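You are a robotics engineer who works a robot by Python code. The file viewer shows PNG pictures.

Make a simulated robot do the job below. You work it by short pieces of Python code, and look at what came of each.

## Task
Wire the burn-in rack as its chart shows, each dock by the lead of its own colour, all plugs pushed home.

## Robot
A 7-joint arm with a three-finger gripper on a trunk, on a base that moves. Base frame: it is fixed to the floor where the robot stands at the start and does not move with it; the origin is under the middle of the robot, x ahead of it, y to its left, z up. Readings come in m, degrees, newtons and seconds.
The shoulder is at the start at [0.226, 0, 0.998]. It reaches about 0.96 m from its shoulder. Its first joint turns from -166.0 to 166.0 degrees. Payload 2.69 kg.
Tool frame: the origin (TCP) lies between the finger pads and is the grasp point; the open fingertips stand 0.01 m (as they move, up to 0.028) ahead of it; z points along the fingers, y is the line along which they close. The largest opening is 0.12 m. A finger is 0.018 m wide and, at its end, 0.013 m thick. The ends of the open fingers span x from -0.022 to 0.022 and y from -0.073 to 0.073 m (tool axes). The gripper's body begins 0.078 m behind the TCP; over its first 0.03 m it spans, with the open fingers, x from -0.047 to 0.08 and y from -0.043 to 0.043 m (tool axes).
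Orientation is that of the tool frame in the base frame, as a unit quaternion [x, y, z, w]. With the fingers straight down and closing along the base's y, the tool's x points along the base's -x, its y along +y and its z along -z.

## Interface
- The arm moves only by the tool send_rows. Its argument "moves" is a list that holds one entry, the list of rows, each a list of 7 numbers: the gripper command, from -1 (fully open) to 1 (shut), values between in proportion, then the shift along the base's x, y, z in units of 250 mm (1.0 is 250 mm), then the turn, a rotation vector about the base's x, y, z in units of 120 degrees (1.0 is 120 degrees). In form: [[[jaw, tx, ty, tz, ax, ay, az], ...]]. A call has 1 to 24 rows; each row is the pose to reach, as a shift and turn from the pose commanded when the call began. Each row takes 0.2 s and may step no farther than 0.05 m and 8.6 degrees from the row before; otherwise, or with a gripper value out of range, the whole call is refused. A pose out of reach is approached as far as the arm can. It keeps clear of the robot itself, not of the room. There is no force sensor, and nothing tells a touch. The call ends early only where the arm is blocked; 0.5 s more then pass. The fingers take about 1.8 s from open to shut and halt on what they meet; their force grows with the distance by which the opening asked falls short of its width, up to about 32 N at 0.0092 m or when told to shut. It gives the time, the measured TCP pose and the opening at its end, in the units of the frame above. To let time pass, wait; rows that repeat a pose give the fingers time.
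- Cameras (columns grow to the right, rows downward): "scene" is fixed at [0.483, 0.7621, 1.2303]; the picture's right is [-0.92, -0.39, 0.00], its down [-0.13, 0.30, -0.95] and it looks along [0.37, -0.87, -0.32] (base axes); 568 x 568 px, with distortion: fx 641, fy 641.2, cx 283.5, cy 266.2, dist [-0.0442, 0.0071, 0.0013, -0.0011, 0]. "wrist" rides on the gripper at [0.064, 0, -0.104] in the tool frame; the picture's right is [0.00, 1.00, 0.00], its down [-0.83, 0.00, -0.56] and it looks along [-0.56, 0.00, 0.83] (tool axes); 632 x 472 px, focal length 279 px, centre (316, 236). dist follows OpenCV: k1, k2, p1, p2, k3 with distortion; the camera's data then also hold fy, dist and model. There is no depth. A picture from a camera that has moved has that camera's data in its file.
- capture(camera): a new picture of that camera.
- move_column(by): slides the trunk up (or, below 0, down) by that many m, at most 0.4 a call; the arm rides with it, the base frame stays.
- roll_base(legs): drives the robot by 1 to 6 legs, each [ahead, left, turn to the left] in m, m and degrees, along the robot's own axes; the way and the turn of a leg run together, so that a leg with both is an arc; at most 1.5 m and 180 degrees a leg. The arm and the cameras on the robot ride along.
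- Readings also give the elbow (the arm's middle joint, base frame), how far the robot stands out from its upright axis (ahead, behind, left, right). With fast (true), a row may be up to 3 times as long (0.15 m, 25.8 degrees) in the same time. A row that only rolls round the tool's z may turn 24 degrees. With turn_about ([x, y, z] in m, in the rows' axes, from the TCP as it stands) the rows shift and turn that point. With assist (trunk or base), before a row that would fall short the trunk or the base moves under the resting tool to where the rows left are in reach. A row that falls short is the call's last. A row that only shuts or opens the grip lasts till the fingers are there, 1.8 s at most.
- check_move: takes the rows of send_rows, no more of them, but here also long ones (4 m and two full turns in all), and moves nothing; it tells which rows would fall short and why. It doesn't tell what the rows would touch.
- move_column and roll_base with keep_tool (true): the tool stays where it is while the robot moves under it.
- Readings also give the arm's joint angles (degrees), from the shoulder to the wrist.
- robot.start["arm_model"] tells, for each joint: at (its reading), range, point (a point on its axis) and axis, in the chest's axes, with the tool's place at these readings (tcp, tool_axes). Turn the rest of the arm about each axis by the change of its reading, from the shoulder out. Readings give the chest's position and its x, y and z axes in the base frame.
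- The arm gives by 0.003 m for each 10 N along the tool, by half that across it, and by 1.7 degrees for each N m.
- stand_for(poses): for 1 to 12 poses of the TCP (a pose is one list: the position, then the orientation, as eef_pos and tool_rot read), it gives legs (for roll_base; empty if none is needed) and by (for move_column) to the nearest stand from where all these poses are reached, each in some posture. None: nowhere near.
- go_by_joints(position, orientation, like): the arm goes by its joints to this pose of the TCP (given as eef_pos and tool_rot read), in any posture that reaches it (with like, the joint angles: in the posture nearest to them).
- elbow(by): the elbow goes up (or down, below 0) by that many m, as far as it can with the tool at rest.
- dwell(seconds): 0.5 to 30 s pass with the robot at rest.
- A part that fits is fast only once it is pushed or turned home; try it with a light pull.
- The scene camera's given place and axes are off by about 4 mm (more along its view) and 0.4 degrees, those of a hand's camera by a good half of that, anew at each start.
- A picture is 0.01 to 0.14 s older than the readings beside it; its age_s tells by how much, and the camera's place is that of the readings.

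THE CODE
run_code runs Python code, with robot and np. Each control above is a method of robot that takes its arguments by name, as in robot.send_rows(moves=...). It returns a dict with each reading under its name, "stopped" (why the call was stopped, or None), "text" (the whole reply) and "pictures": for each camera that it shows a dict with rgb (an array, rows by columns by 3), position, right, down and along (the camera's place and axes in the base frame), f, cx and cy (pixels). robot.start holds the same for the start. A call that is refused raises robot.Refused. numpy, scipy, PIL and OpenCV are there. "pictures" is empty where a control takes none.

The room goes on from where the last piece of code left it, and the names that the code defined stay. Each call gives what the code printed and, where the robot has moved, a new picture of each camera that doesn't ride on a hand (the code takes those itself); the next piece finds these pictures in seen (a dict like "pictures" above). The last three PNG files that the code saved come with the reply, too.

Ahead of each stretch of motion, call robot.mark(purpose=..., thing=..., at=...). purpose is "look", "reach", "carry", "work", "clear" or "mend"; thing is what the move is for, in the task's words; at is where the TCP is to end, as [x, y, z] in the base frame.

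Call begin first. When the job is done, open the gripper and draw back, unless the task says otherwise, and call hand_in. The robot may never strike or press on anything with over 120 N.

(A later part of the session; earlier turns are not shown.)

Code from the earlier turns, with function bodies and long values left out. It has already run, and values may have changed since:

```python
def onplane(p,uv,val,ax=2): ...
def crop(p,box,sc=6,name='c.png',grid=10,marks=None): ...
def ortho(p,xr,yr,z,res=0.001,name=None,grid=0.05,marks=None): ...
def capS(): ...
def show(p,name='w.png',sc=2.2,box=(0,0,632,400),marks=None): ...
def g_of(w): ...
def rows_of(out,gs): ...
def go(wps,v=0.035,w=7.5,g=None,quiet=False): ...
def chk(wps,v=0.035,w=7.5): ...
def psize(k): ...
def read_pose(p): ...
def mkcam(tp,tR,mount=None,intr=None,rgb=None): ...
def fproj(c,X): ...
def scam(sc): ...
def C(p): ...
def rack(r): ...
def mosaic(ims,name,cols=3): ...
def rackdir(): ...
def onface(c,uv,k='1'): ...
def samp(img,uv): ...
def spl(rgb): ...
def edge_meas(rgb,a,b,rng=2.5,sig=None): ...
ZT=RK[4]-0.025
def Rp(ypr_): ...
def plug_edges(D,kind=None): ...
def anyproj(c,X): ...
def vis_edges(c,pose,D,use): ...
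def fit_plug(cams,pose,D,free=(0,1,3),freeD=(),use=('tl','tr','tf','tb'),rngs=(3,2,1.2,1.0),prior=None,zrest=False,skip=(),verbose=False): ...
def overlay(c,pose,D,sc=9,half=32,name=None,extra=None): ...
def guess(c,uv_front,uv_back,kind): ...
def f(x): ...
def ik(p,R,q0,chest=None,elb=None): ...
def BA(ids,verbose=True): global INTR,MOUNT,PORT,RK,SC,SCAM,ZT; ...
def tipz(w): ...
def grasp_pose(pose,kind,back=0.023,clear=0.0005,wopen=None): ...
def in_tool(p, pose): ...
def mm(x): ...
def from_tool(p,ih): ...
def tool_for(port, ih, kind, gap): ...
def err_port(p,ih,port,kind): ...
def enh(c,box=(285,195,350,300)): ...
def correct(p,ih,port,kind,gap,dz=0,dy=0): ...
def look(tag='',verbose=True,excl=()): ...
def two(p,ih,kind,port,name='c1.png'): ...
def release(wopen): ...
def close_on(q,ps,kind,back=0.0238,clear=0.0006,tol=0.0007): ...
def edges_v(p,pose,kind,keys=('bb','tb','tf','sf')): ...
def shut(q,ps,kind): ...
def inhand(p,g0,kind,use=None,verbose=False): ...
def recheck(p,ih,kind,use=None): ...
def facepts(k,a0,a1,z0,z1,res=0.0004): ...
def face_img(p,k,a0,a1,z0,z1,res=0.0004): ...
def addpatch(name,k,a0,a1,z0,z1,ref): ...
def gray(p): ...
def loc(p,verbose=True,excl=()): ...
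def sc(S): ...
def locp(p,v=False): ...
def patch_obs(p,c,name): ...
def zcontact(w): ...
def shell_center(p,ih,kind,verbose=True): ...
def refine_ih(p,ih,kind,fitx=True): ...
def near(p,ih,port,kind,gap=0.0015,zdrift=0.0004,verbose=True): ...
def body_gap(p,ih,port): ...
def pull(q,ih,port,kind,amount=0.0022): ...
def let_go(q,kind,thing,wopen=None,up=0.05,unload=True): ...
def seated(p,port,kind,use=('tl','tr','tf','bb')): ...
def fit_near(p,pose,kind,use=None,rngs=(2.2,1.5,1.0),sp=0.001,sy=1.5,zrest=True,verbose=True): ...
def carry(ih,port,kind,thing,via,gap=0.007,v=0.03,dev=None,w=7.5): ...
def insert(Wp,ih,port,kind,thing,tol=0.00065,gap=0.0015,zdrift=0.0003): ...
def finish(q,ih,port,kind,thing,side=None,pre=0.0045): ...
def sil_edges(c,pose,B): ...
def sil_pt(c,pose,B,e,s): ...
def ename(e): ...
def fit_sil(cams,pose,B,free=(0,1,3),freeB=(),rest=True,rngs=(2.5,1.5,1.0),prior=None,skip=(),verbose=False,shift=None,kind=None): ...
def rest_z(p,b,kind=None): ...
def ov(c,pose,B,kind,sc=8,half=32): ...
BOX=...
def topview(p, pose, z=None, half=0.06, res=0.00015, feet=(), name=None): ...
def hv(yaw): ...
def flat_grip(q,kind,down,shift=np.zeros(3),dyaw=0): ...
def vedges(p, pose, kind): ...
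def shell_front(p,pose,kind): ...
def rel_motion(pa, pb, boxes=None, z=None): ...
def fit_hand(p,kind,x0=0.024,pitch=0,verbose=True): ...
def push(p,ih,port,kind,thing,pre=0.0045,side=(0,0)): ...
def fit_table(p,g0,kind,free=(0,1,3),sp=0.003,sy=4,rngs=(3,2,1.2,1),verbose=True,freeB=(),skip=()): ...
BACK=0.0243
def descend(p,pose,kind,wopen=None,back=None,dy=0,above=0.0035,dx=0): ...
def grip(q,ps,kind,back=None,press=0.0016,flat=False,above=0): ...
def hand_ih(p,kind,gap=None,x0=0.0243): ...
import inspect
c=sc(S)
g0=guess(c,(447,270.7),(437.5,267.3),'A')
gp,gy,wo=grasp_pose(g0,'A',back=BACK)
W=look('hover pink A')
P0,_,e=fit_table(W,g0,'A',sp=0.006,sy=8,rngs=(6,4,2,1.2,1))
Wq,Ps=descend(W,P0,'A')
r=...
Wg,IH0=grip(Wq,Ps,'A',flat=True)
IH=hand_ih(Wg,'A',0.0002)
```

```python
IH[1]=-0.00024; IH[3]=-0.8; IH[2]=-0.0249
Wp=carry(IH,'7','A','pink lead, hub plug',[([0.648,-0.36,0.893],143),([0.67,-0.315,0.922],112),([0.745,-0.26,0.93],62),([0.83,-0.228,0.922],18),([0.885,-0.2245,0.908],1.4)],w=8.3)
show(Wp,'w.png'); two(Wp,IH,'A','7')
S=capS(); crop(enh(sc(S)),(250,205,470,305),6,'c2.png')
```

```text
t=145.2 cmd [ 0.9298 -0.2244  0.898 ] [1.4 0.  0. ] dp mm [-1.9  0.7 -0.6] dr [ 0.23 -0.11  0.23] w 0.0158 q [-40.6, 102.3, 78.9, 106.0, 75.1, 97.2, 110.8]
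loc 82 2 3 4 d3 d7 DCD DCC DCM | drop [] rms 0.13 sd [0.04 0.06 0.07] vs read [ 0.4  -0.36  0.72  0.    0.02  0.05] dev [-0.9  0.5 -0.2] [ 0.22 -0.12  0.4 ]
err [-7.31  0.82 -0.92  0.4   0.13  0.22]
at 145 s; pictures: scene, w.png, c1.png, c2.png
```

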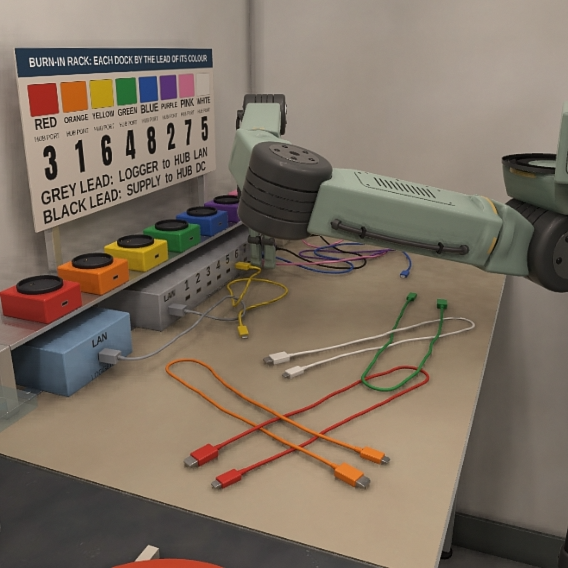

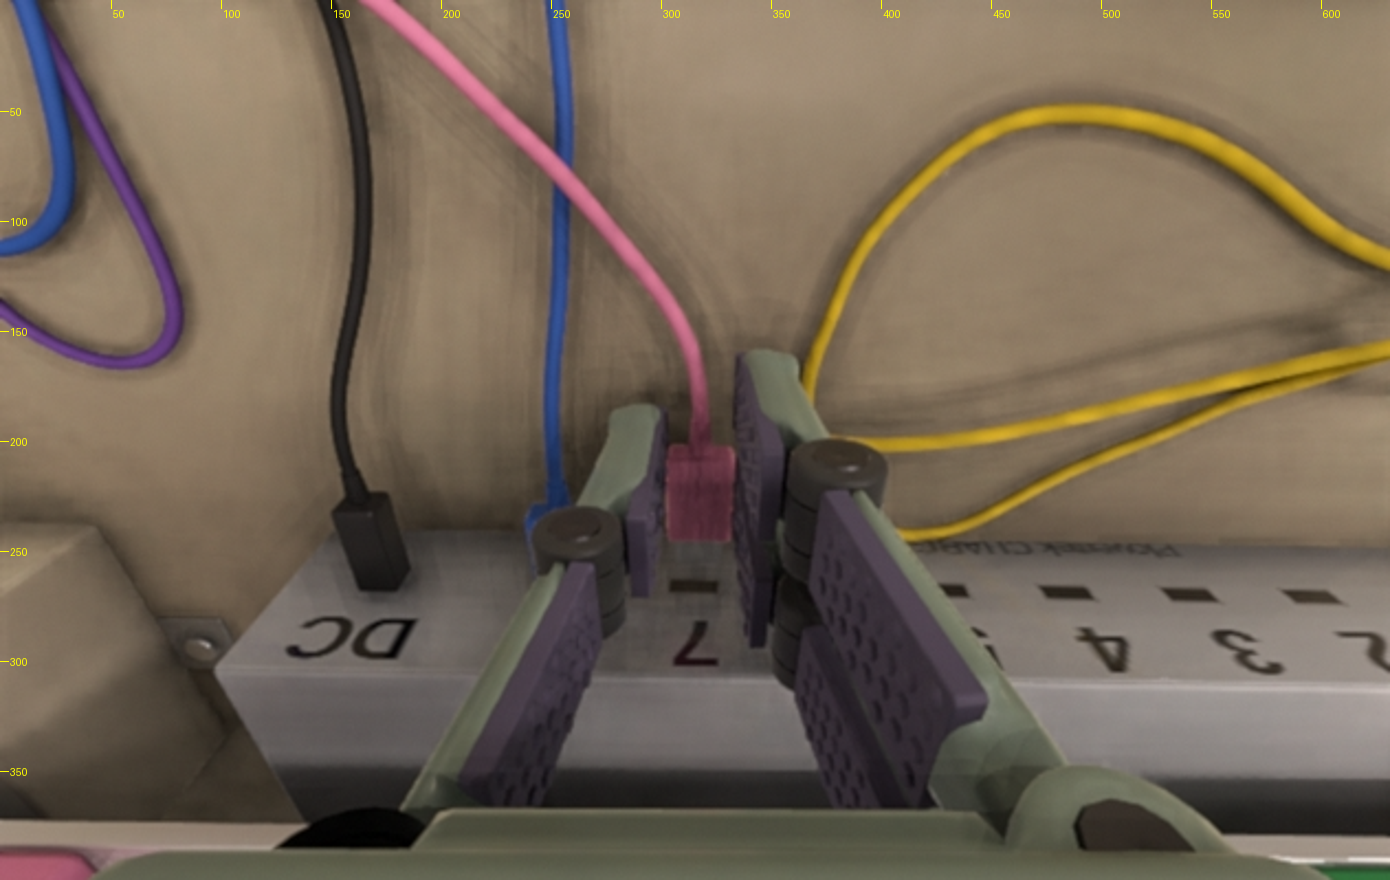

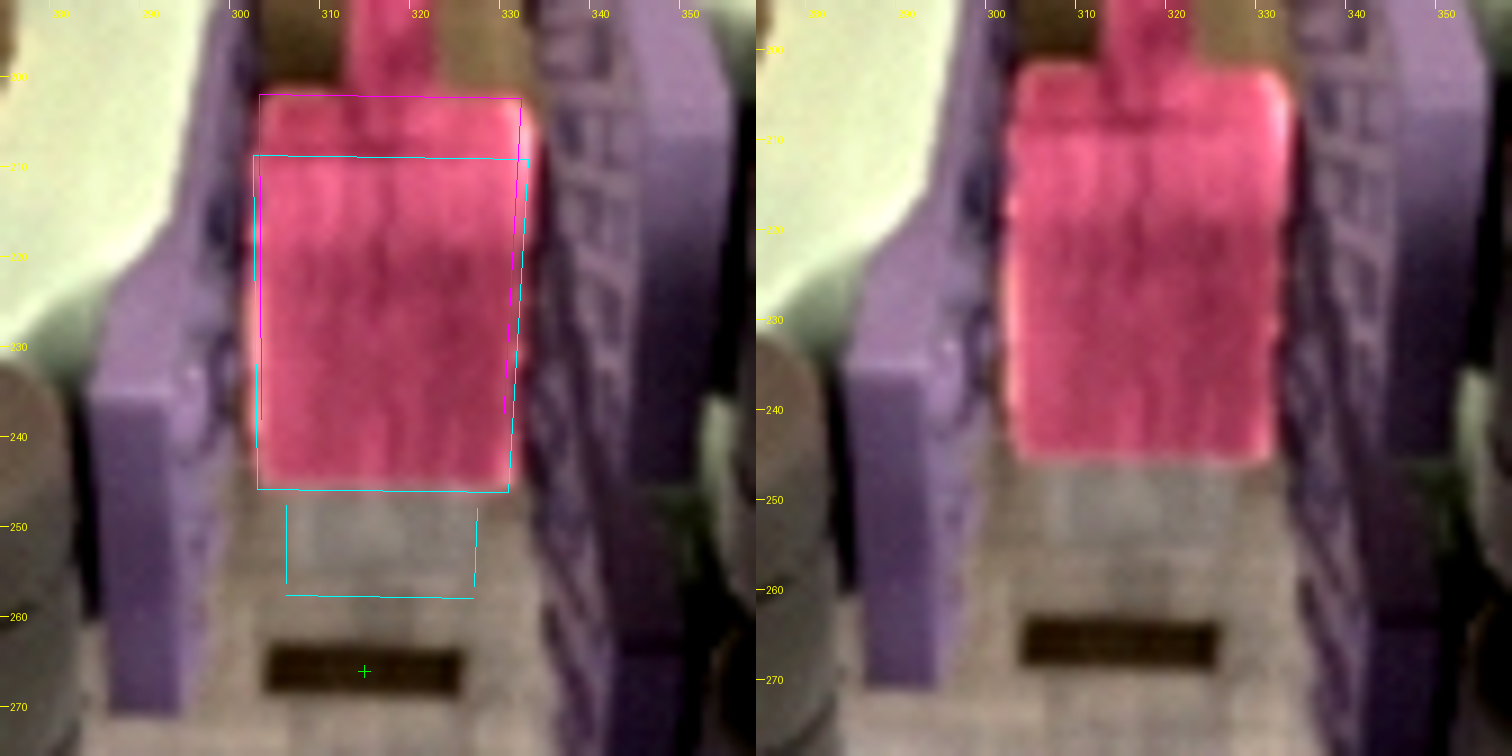

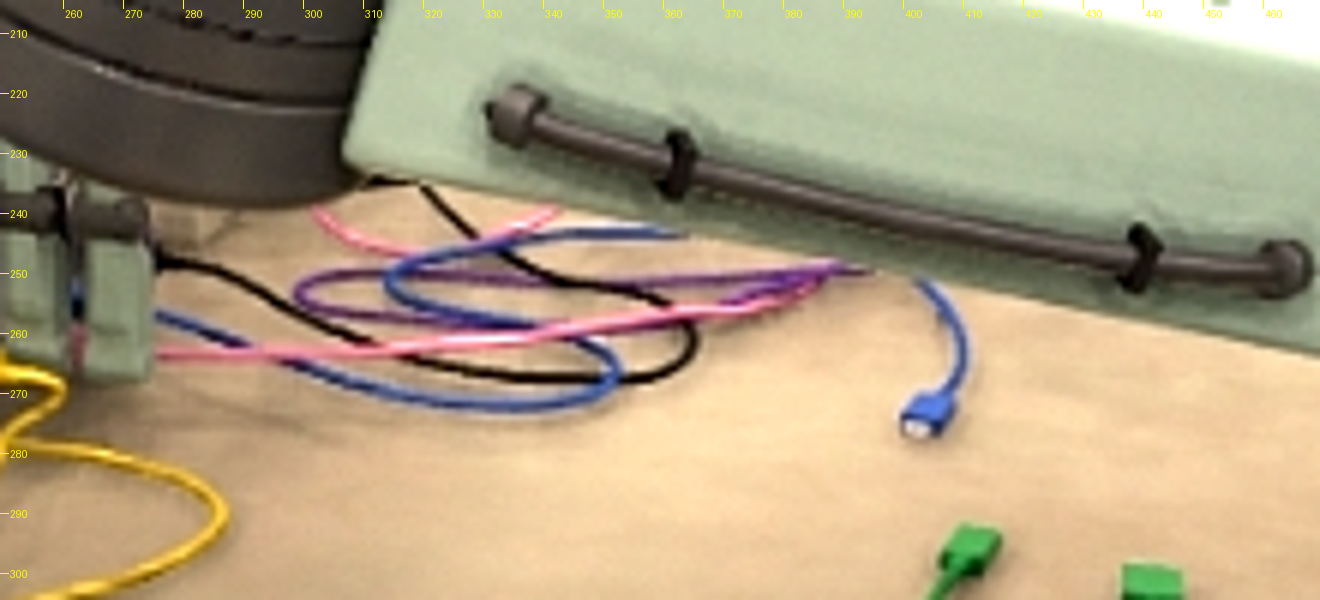

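```python
Wn,Wa,Wb=insert(Wp,IH,'7','A','pink lead, hub plug',zdrift=0.0004,tol=0.0008)
```

```text
t=146.0 cmd [ 0.9356 -0.2252  0.8985] [1.4 0.  0. ] dp mm [-0.1 -0.   1. ] dr [0.23 0.   0.23] w 0.0158 q [-39.9, 102.3, 79.1, 104.6, 75.3, 97.3, 111.5]
loc 83 2 3 4 5 d3 d5 d7 DCD DCC DCM | drop [] rms 0.13 sd [0.04 0.05 0.06] vs read [-0.63 -0.18  0.46  0.04  0.06  0.03] dev [-0.2 -0.3  0.6] [0.2  0.03 0.38]
err [-0.93 -0.78  0.31  0.38 -0.03  0.2 ]
t=147.8 cmd [ 0.9505 -0.2243  0.8982] [1.4 0.  0. ] dp mm [-4.8  0.1  1.7] dr [0.11 0.69 0.  ] w 0.0158 q [-38.7, 102.2, 79.7, 101.7, 75.3, 97.9, 113.4]
loc 84 3 4 5 d3 d5 d7 DCD DCC DCM | drop [] rms 0.07 sd [0.03 0.04 0.05] vs read [-0.35 -0.3  -0.23  0.07  0.    0.05] dev [-4.7 -0.5  0.7] [0.27 0.68 0.24]
body gap 0.23 mm slip 0.47 err [ 9.27 -0.2  -0.26  0.25 -0.67  0.28]
t=148.7 cmd [ 0.9437 -0.2243  0.8982] [1.4 0.  0. ] dp mm [1.5 0.2 1.3] dr [-0.11 -0.12  0.23] w 0.0158 q [-39.4, 102.2, 79.4, 102.8, 75.8, 97.3, 112.9]
loc 85 3 4 5 d3 d5 d7 DCD DCC DCM | drop [] rms 0.09 sd [0.03 0.04 0.05] vs read [-0.43  0.13 -0.17  0.05  0.03  0.  ] dev [ 1.8 -0.3  0.4] [-0.05 -0.13  0.31]
after pull: body gap 0.31 mm err [ 9.19 -0.17 -0.15  0.31  0.13 -0.05]
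at 149 s; pictures: scene, c1.png
```

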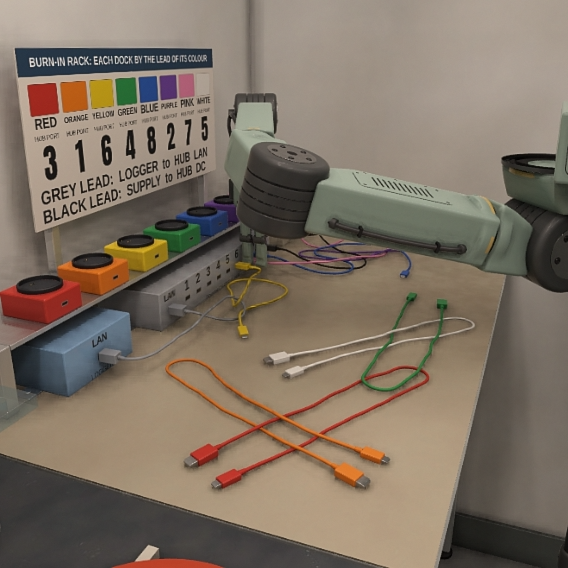

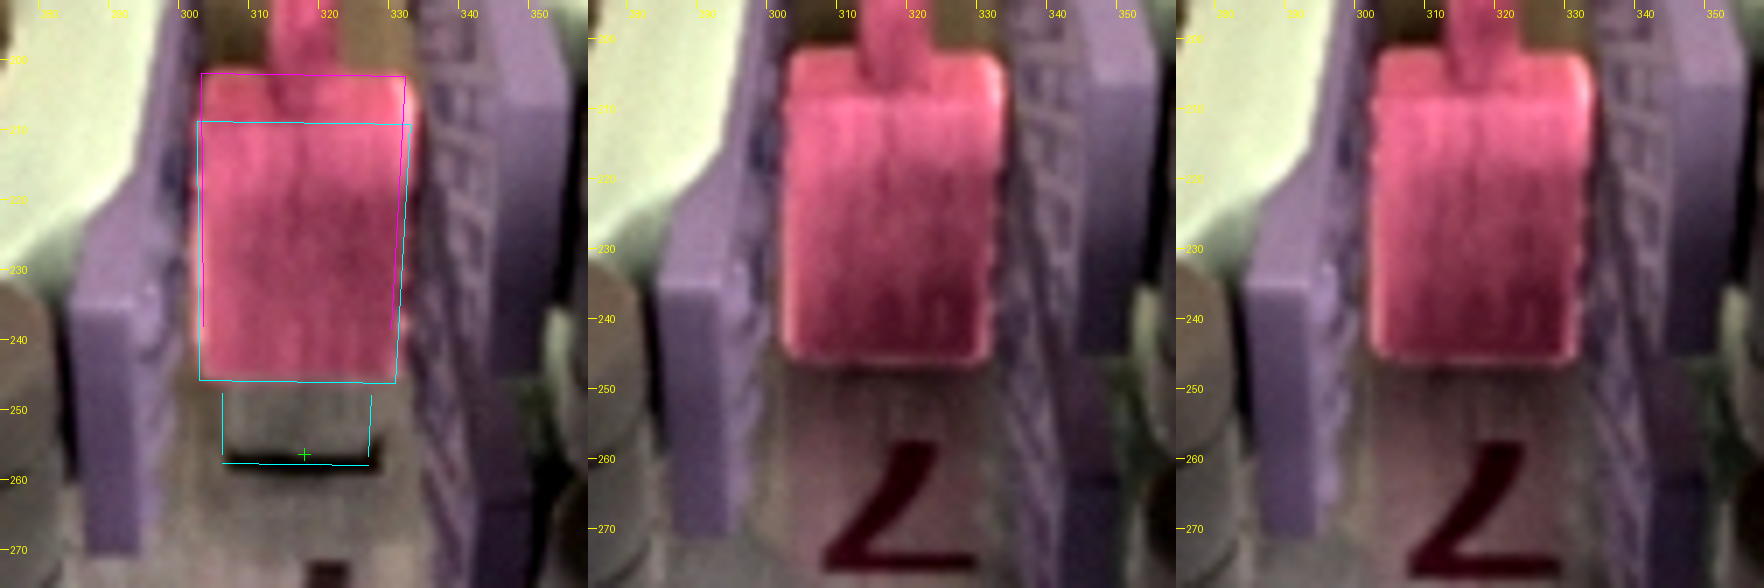

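```python
Wr=let_go(Wb,'A','pink lead, hub plug',wopen=0.022,up=0.065); seated(Wr,'7','A'); show(Wr,'w.png')
S=capS(); ortho(sc(S),(0.5,1.05),(-0.65,0.38),ZT+0.003,0.0008,'o.png'); crop(enh(sc(S)),(250,205,470,305),6,'c1.png')
```

```text
loc 86 1 2 3 4 green d2 d3 d7 DCD DCC DCM | drop [] rms 0.05 sd [0.07 0.08 0.08] vs read [ 0.56  0.55 -0.52  0.07  0.02 -0.04] dev [-0.7 -1.7  0.1] [-0.1  -0.16  0.29]
   [(0, 'tl', 0.38), (0, 'tl', 0.25), (0, 'tr', -0.38), (0, 'tr', -0.25), (0, 'tf', 0.11), (0, 'bb', -0.1)]
7 seated gap 0.69 side 0.05 yaw 0.5 e 0.27
at 150 s; pictures: scene, w.png, o.png, c1.png
```

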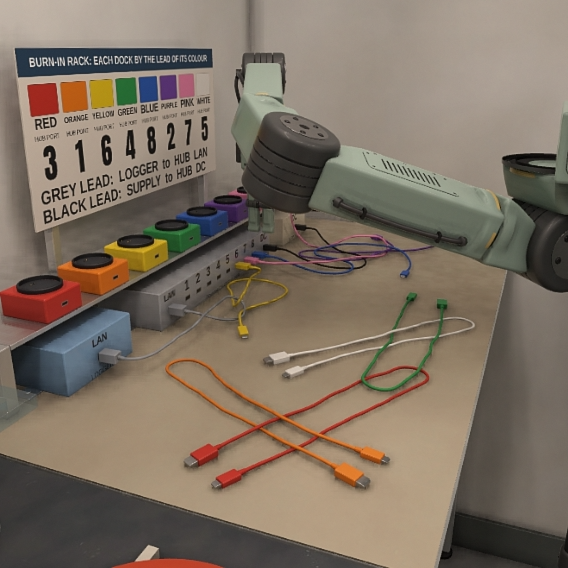

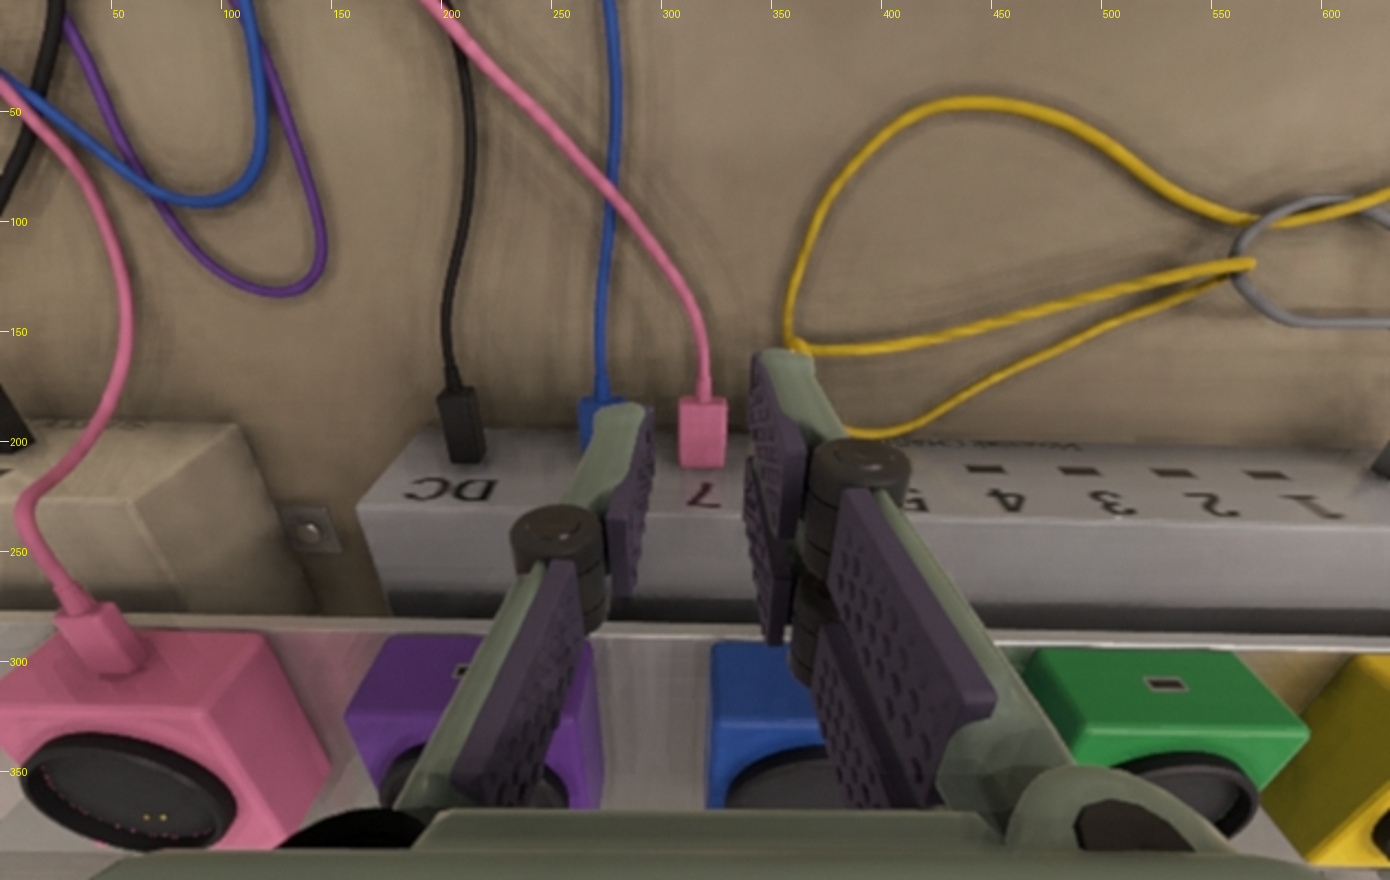

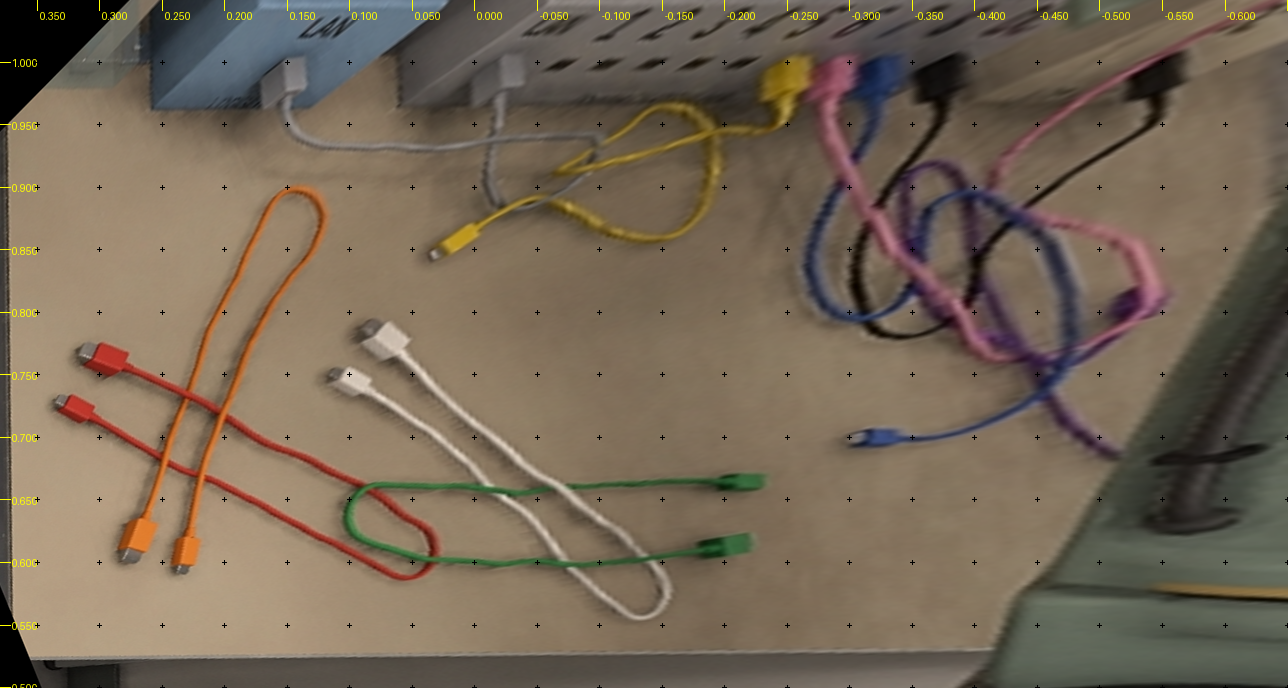

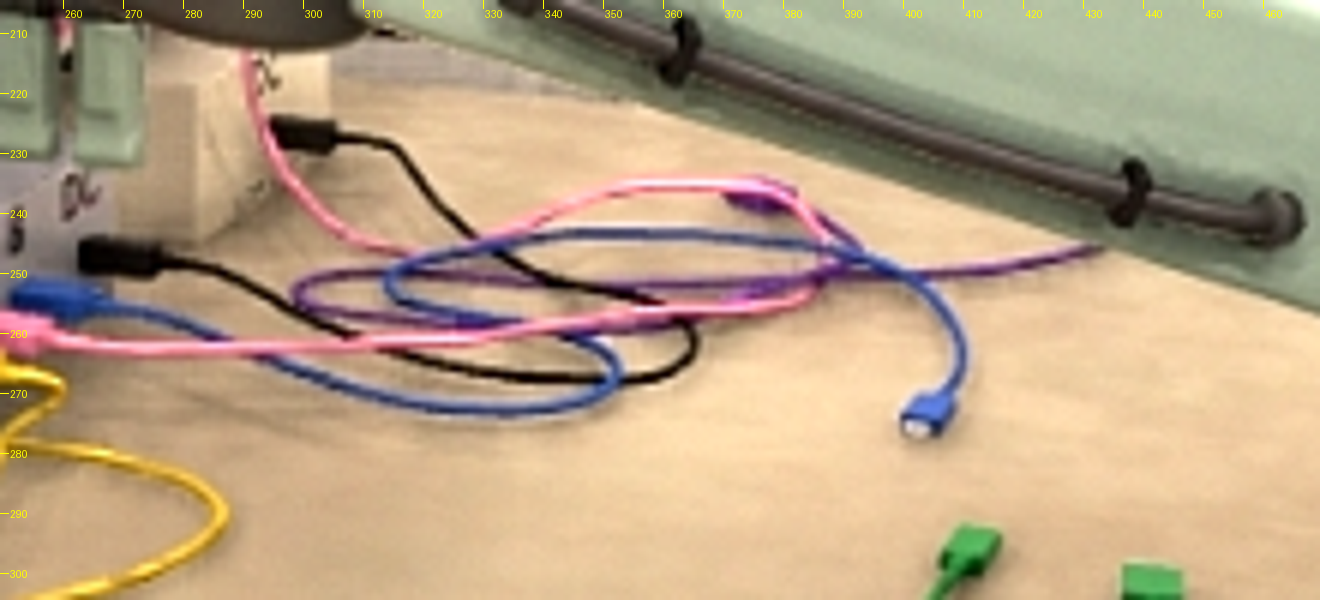

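```python
c=sc(S); crop(enh(c),(355,222,405,262),22,'c1.png')
g0=guess(c,(373,234.5),(379.5,235.6),'A'); print(g0)
gp,gy,wo=grasp_pose(g0,'A'); print(gp,gy)
chk([([0.88,-0.28,0.975],-5),([0.82,-0.42,0.97],-30),(gp+[0,0,0.07],-45),(gp,-45)])
```

```text
len 0.0154
[  0.8153  -0.5319   0.8527 -11.0551   0.       0.    ]
[ 0.7927 -0.5275  0.8772] -11.055050998747573
every row is in reach
at 150 s; pictures: scene, c1.png
```

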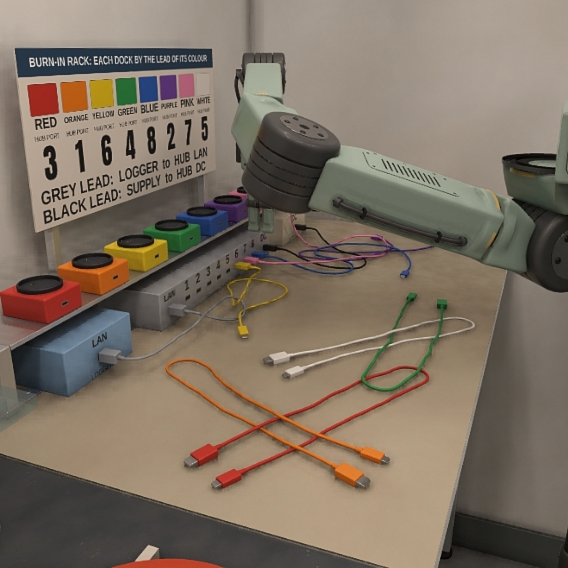

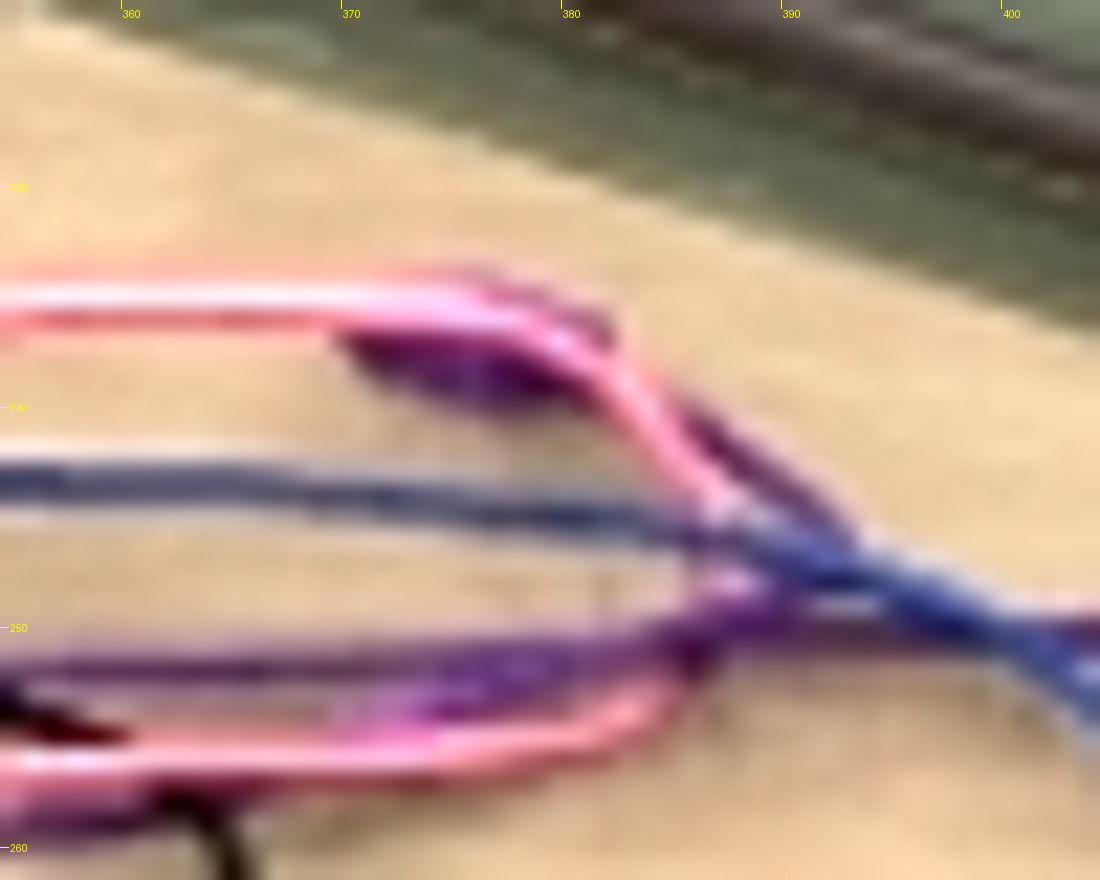

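```python
g0=np.array([0.815,-0.536,ZT+0.004,-42,0,0]); gp,gy,wo=grasp_pose(g0,'A',back=BACK)
robot.mark(purpose='reach',thing='purple lead, hub plug',at=list(map(float,gp)))
go([([0.885,-0.27,0.975],-4),([0.83,-0.41,0.975],-26),(gp+[0,0,0.075],gy)],g=g_of(0.025),v=0.038,w=8.3)
W=look('hover purple A'); show(W,'w.png')
S=capS(); crop(enh(sc(S)),(280,205,500,305),6,'c2.png')
ortho(C(W),(0.6,0.98),(-0.66,-0.25),ZT+0.005,0.00045,'o.png')
```

```text
t=152.8 cmd [ 0.7969 -0.5197  0.9522] [-42.   0.   0.] dp mm [-1.5 -0.8  0.8] dr [ 0.04  0.11 -0.31] w 0.025 q [3.6, 108.1, 79.7, 90.7, 71.4, 99.6, 124.7]
loc 87 supD supC supM | drop [] rms 0.02 sd [0.44 0.29 0.39] vs read [ 0.28  0.47  0.37  0.03 -0.06  0.04] dev [-0.2 -0.2  0.2] [ 0.02 -0.02 -0.08]
at 153 s; pictures: scene, w.png, c2.png, o.png
```

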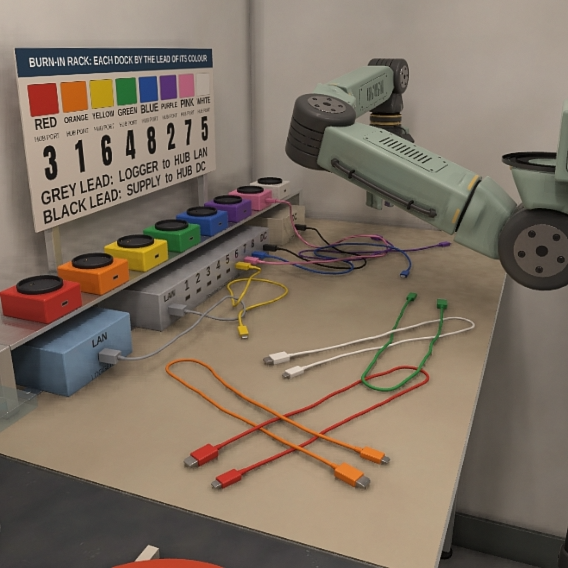

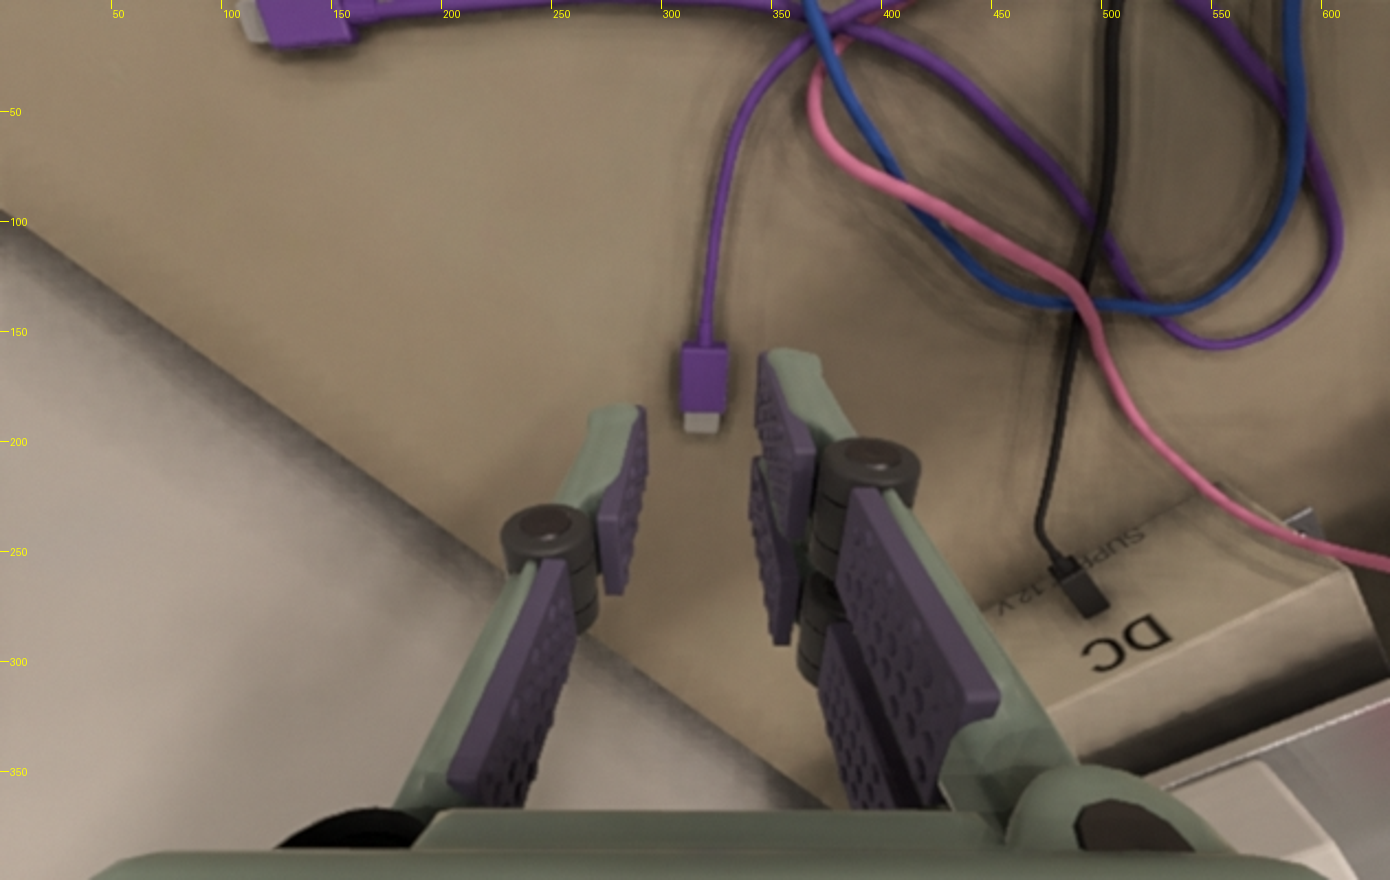

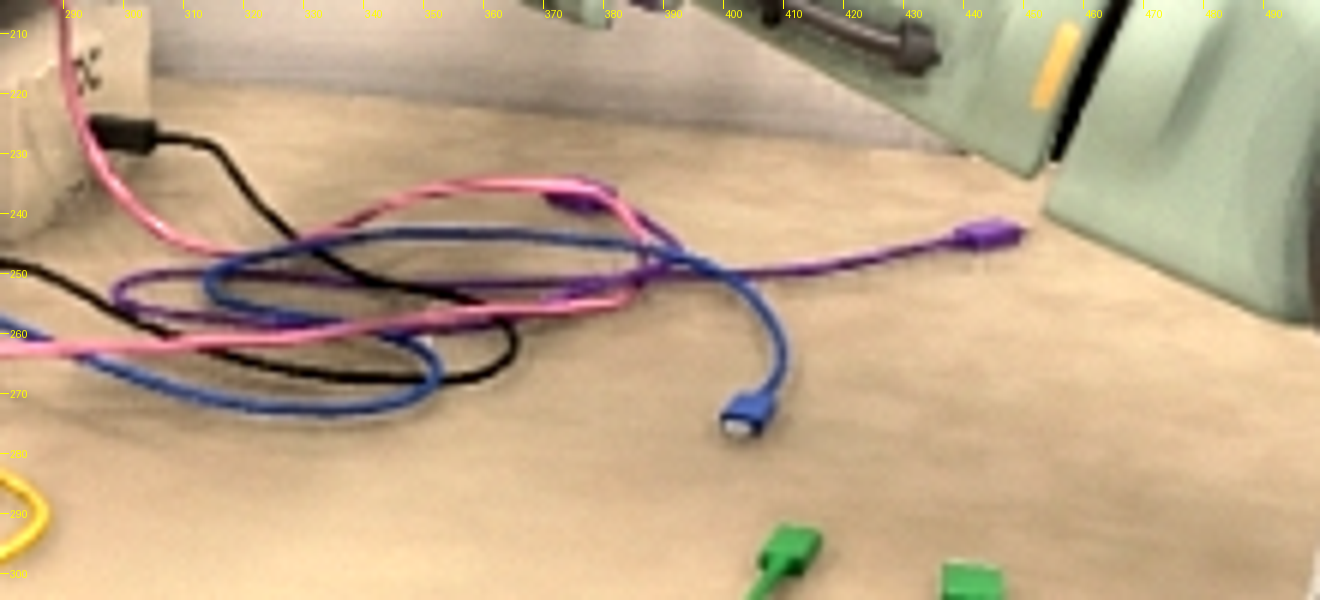

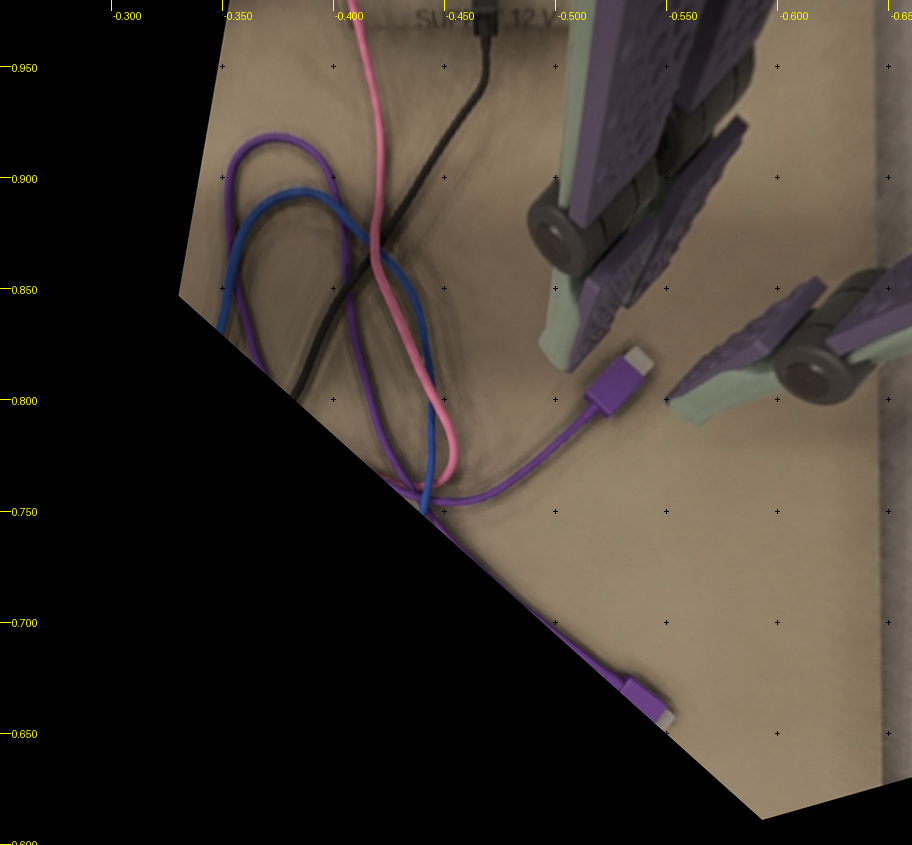

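```python
crop(enh(C(W)),(330,0,450,110),9,'c2.png')
P0,_,e=fit_table(W,g0,'A',sp=0.006,sy=8,rngs=(6,4,2,1.2,1)); print(P0,e)
mosaic([ov(enh(C(W)),P0,BOX['A'],'A',8,42),topview(W,P0,feet=[(0,0,0.025)],res=0.00018)],'c1.png',2)
```

```text
0x:RT=0.36 0x:RT=0.05 0x:LT=-0.24 0x:LT=-0.08 0y:BD=-0.84 0y:BD=-0.28 0y:FT=0.14 0y:FT=0.44 sd [0.21 0.22 1.39] shift [[0.0, 0.0]]
[  0.8147  -0.5345   0.8527 -44.9072   0.       0.    ] 0.3853713209263533
at 153 s; pictures: c2.png, c1.png
```

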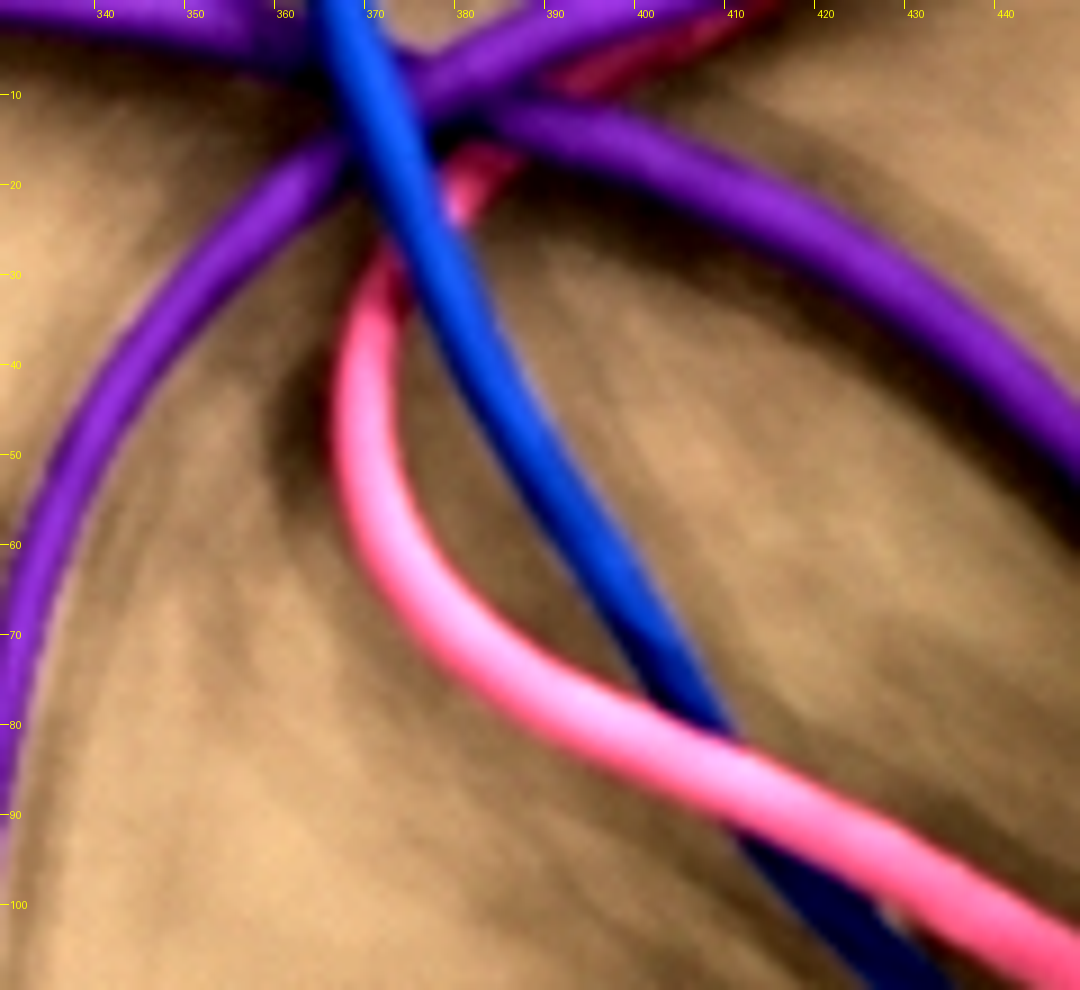

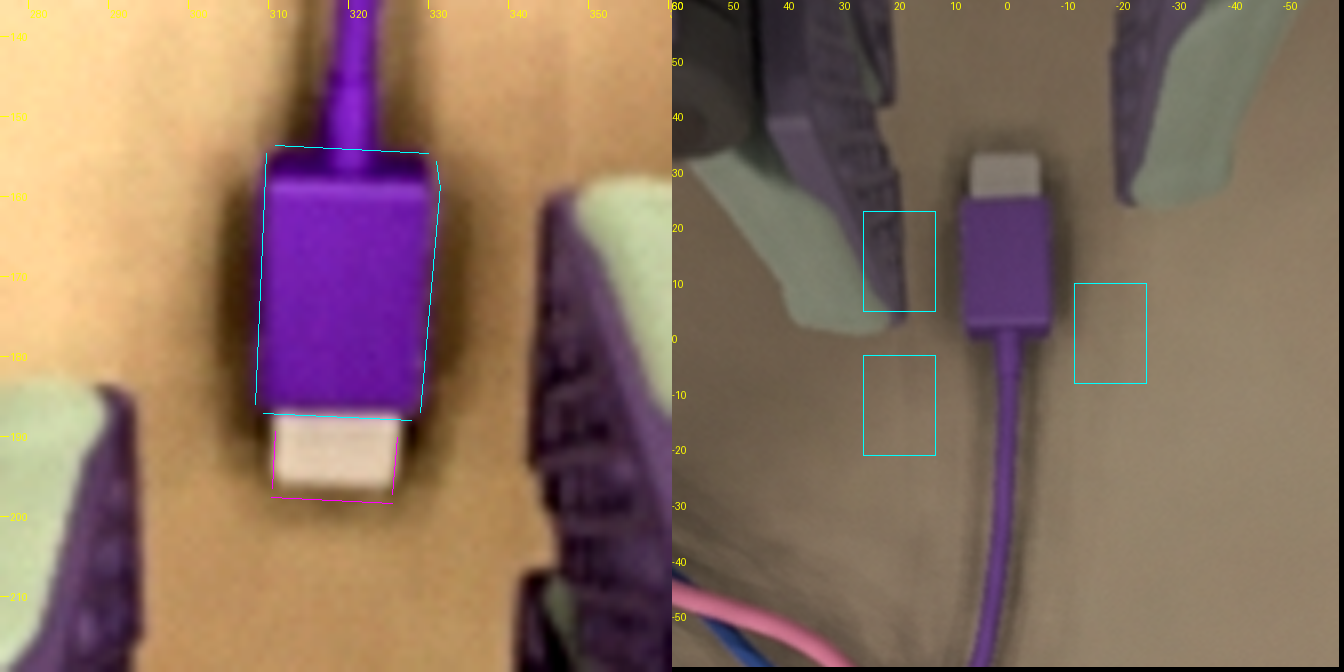

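```python
c=sc(S); crop(enh(c),(160,250,300,345),9,'c1.png'); crop(enh(C(Wr)),(480,60,632,230),6,'c2.png')
def rayd(cam,uv):
    a=onplane(cam,uv,0.85); o=np.array(cam['position']); d=a-o; return o,d/np.linalg.norm(d)
def tri_curve(c1,uv1,c2,pts2):
    o,d=rayd(c1,uv1); best=None
    pts2=np.array(pts2,float); t=np.linspace(0,len(pts2)-1,200); P=np.c_[np.interp(t,range(len(pts2)),pts2[:,0]),np.interp(t,range(len(pts2)),pts2[:,1])]
    for uv in P:
        o2,d2=rayd(c2,uv); s=np.linalg.lstsq(np.c_[d,-d2],o2-o,rcond=None)[0]; a=o+s[0]*d; b=o2+s[1]*d2; e=np.linalg.norm(a-b)
        if best is None or e<best[0]: best=(e,(a+b)/2)
    return best
for uv in [(205,315),(218,303),(230,296),(240,300)]:
    print(uv,tri_curve(c,uv,C(Wr),[(632,147),(600,147),(580,143),(565,128),(562,115),(570,102),(590,91)]))
```

```text
(205, 315) (np.float64(0.006285373729760212), array([0.9203, 0.0063, 0.8607]))
(218, 303) (np.float64(2.2838095951262476e-05), array([ 0.9143, -0.0178,  0.8734]))
(230, 296) (np.float64(1.073923826410868e-05), array([ 0.9109, -0.0503,  0.8734]))
(240, 300) (np.float64(3.680201321023024e-05), array([ 0.8991, -0.0604,  0.865 ]))
at 153 s; pictures: c1.png, c2.png
```

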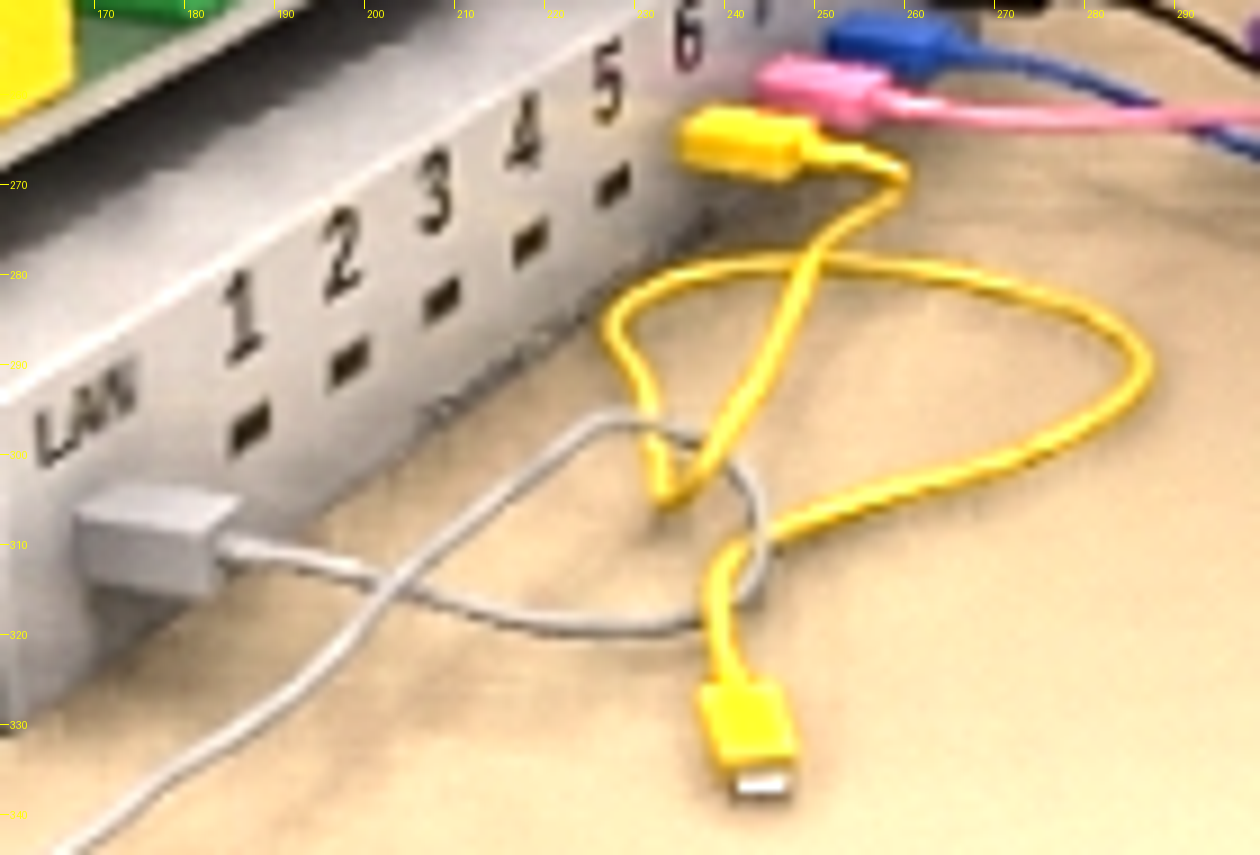

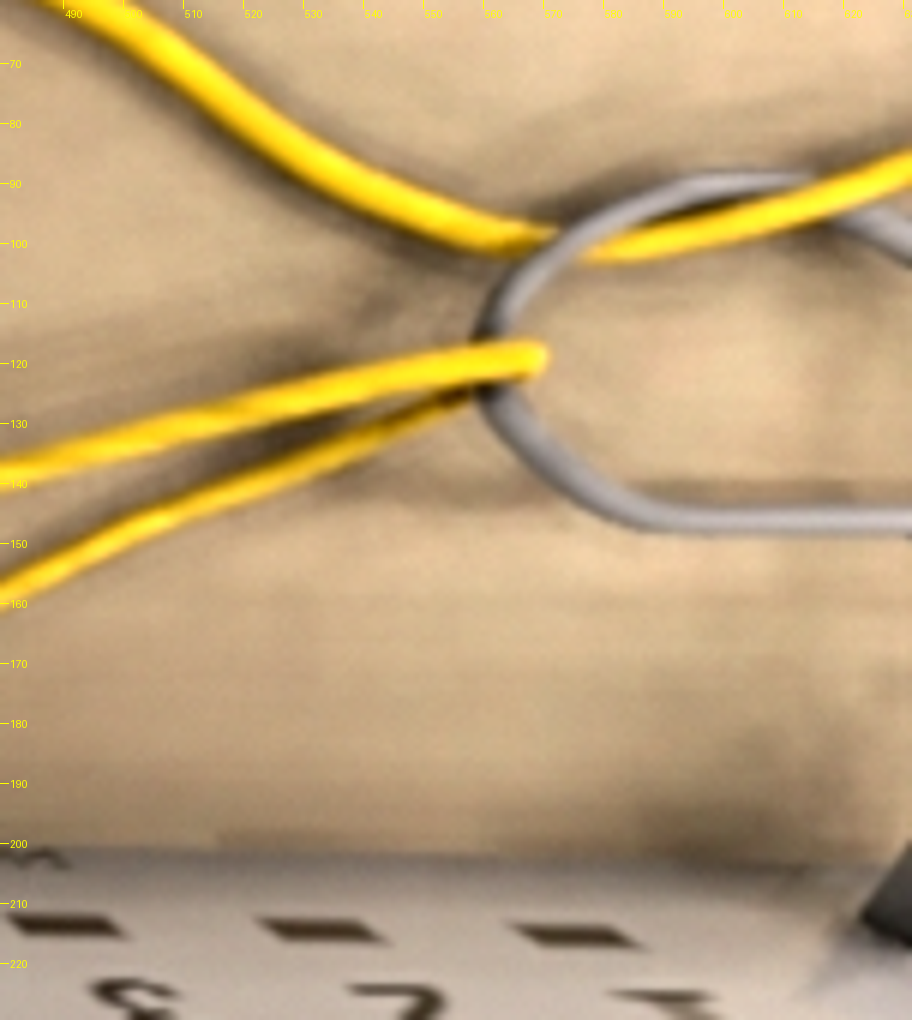

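```python
P0[3]=-44.0
Wq,Ps=descend(W,P0,'A')
it=in_tool(Wq,Ps)
if abs(it[1])<0.003 and abs(it[3])<6 and abs(it[0]-BACK)<0.004:
    Wg,IH0=grip(Wq,Ps,'A',flat=True); IH=hand_ih(Wg,'A',0.0002)
else: show(Wq,'w.png')
```

```text
t=153.9 cmd [ 0.7974 -0.5173  0.881 ] [-44.   0.   0.] dp mm [-0.6  0.8  1.4] dr [-0.04 -0.11 -0.16] w 0.025 q [2.0, 102.9, 84.3, 96.0, 76.6, 94.2, 124.8]
loc 88  | drop [] rms 0.00 sd [0.5 0.5 0.5] vs read [0. 0. 0. 0. 0. 0.] dev [0.4 0.2 0.7] [-0.07 -0.1   0.07]
   0x:RT=-0.49 0x:RT=-0.29 0x:LT=0.37 0x:LT=0.26 0y:BD=-0.43 0y:BD=-0.40 0y:FT=0.74 0y:FT=0.86 0z:BR=0.57 0z:BL=-0.16 sd [0.25 0.25 0.78] shift [[0.0, 0.0]]
plug in tool [ 24.31  -0.97 -29.06  -0.27  -0.12  -0.01] e 0.50 above contact 3.9 mm
t=156.3 cmd [ 0.7968 -0.518   0.8741] [-44.   0.   0.] dp mm [0.  0.1 4.2] dr [-0.04 -0.11 -0.16] w 0.0163 q [2.2, 102.6, 84.7, 96.2, 77.0, 93.8, 124.5]
loc 89  | drop [] rms 0.00 sd [0.5 0.5 0.5] vs read [0. 0. 0. 0. 0. 0.] dev [-0.1 -0.4  3.6] [-0.11 -0.13  0.01]
tip gap 0.53 by reading before: 4.45, commanded down 6.05
   0x:RT=0.39 0x:RT=-0.23 0x:LT=-0.02 0x:LT=0.22 0y:BD=-1.16 0y:BD=-0.36 0y:FT=0.09 0y:FT=0.37 sd [0.17 0.18 0.84] shift [[0.0, 0.0]]
in hand [ 23.47  -0.21 -25.18  -1.1   -0.17  -0.02] e 0.49
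edges {'bb': array([200.13,   9.33]), 'tb': array([206.54,  15.58]), 'tf': array([243.68,  48.14])}
   0x:RT=0.47 0x:RT=-0.18 0x:LT=-0.03 0x:LT=0.19 0y:BD=-1.22 0y:BD=-0.47 0y:FT=0.11 0y:FT=0.39 sd [0.16 0.18 0.81] shift [[0.0, 0.0]]
in hand [ 23.25  -0.22 -24.85  -1.08  -0.17  -0.01] e 0.52
shell centre y -0.16 mm at x 28.5, width 12.10, strength 107
ih [ 22.9   -0.18 -24.85  -0.64   0.     0.  ]
at 156 s; pictures: scene, g.png
```

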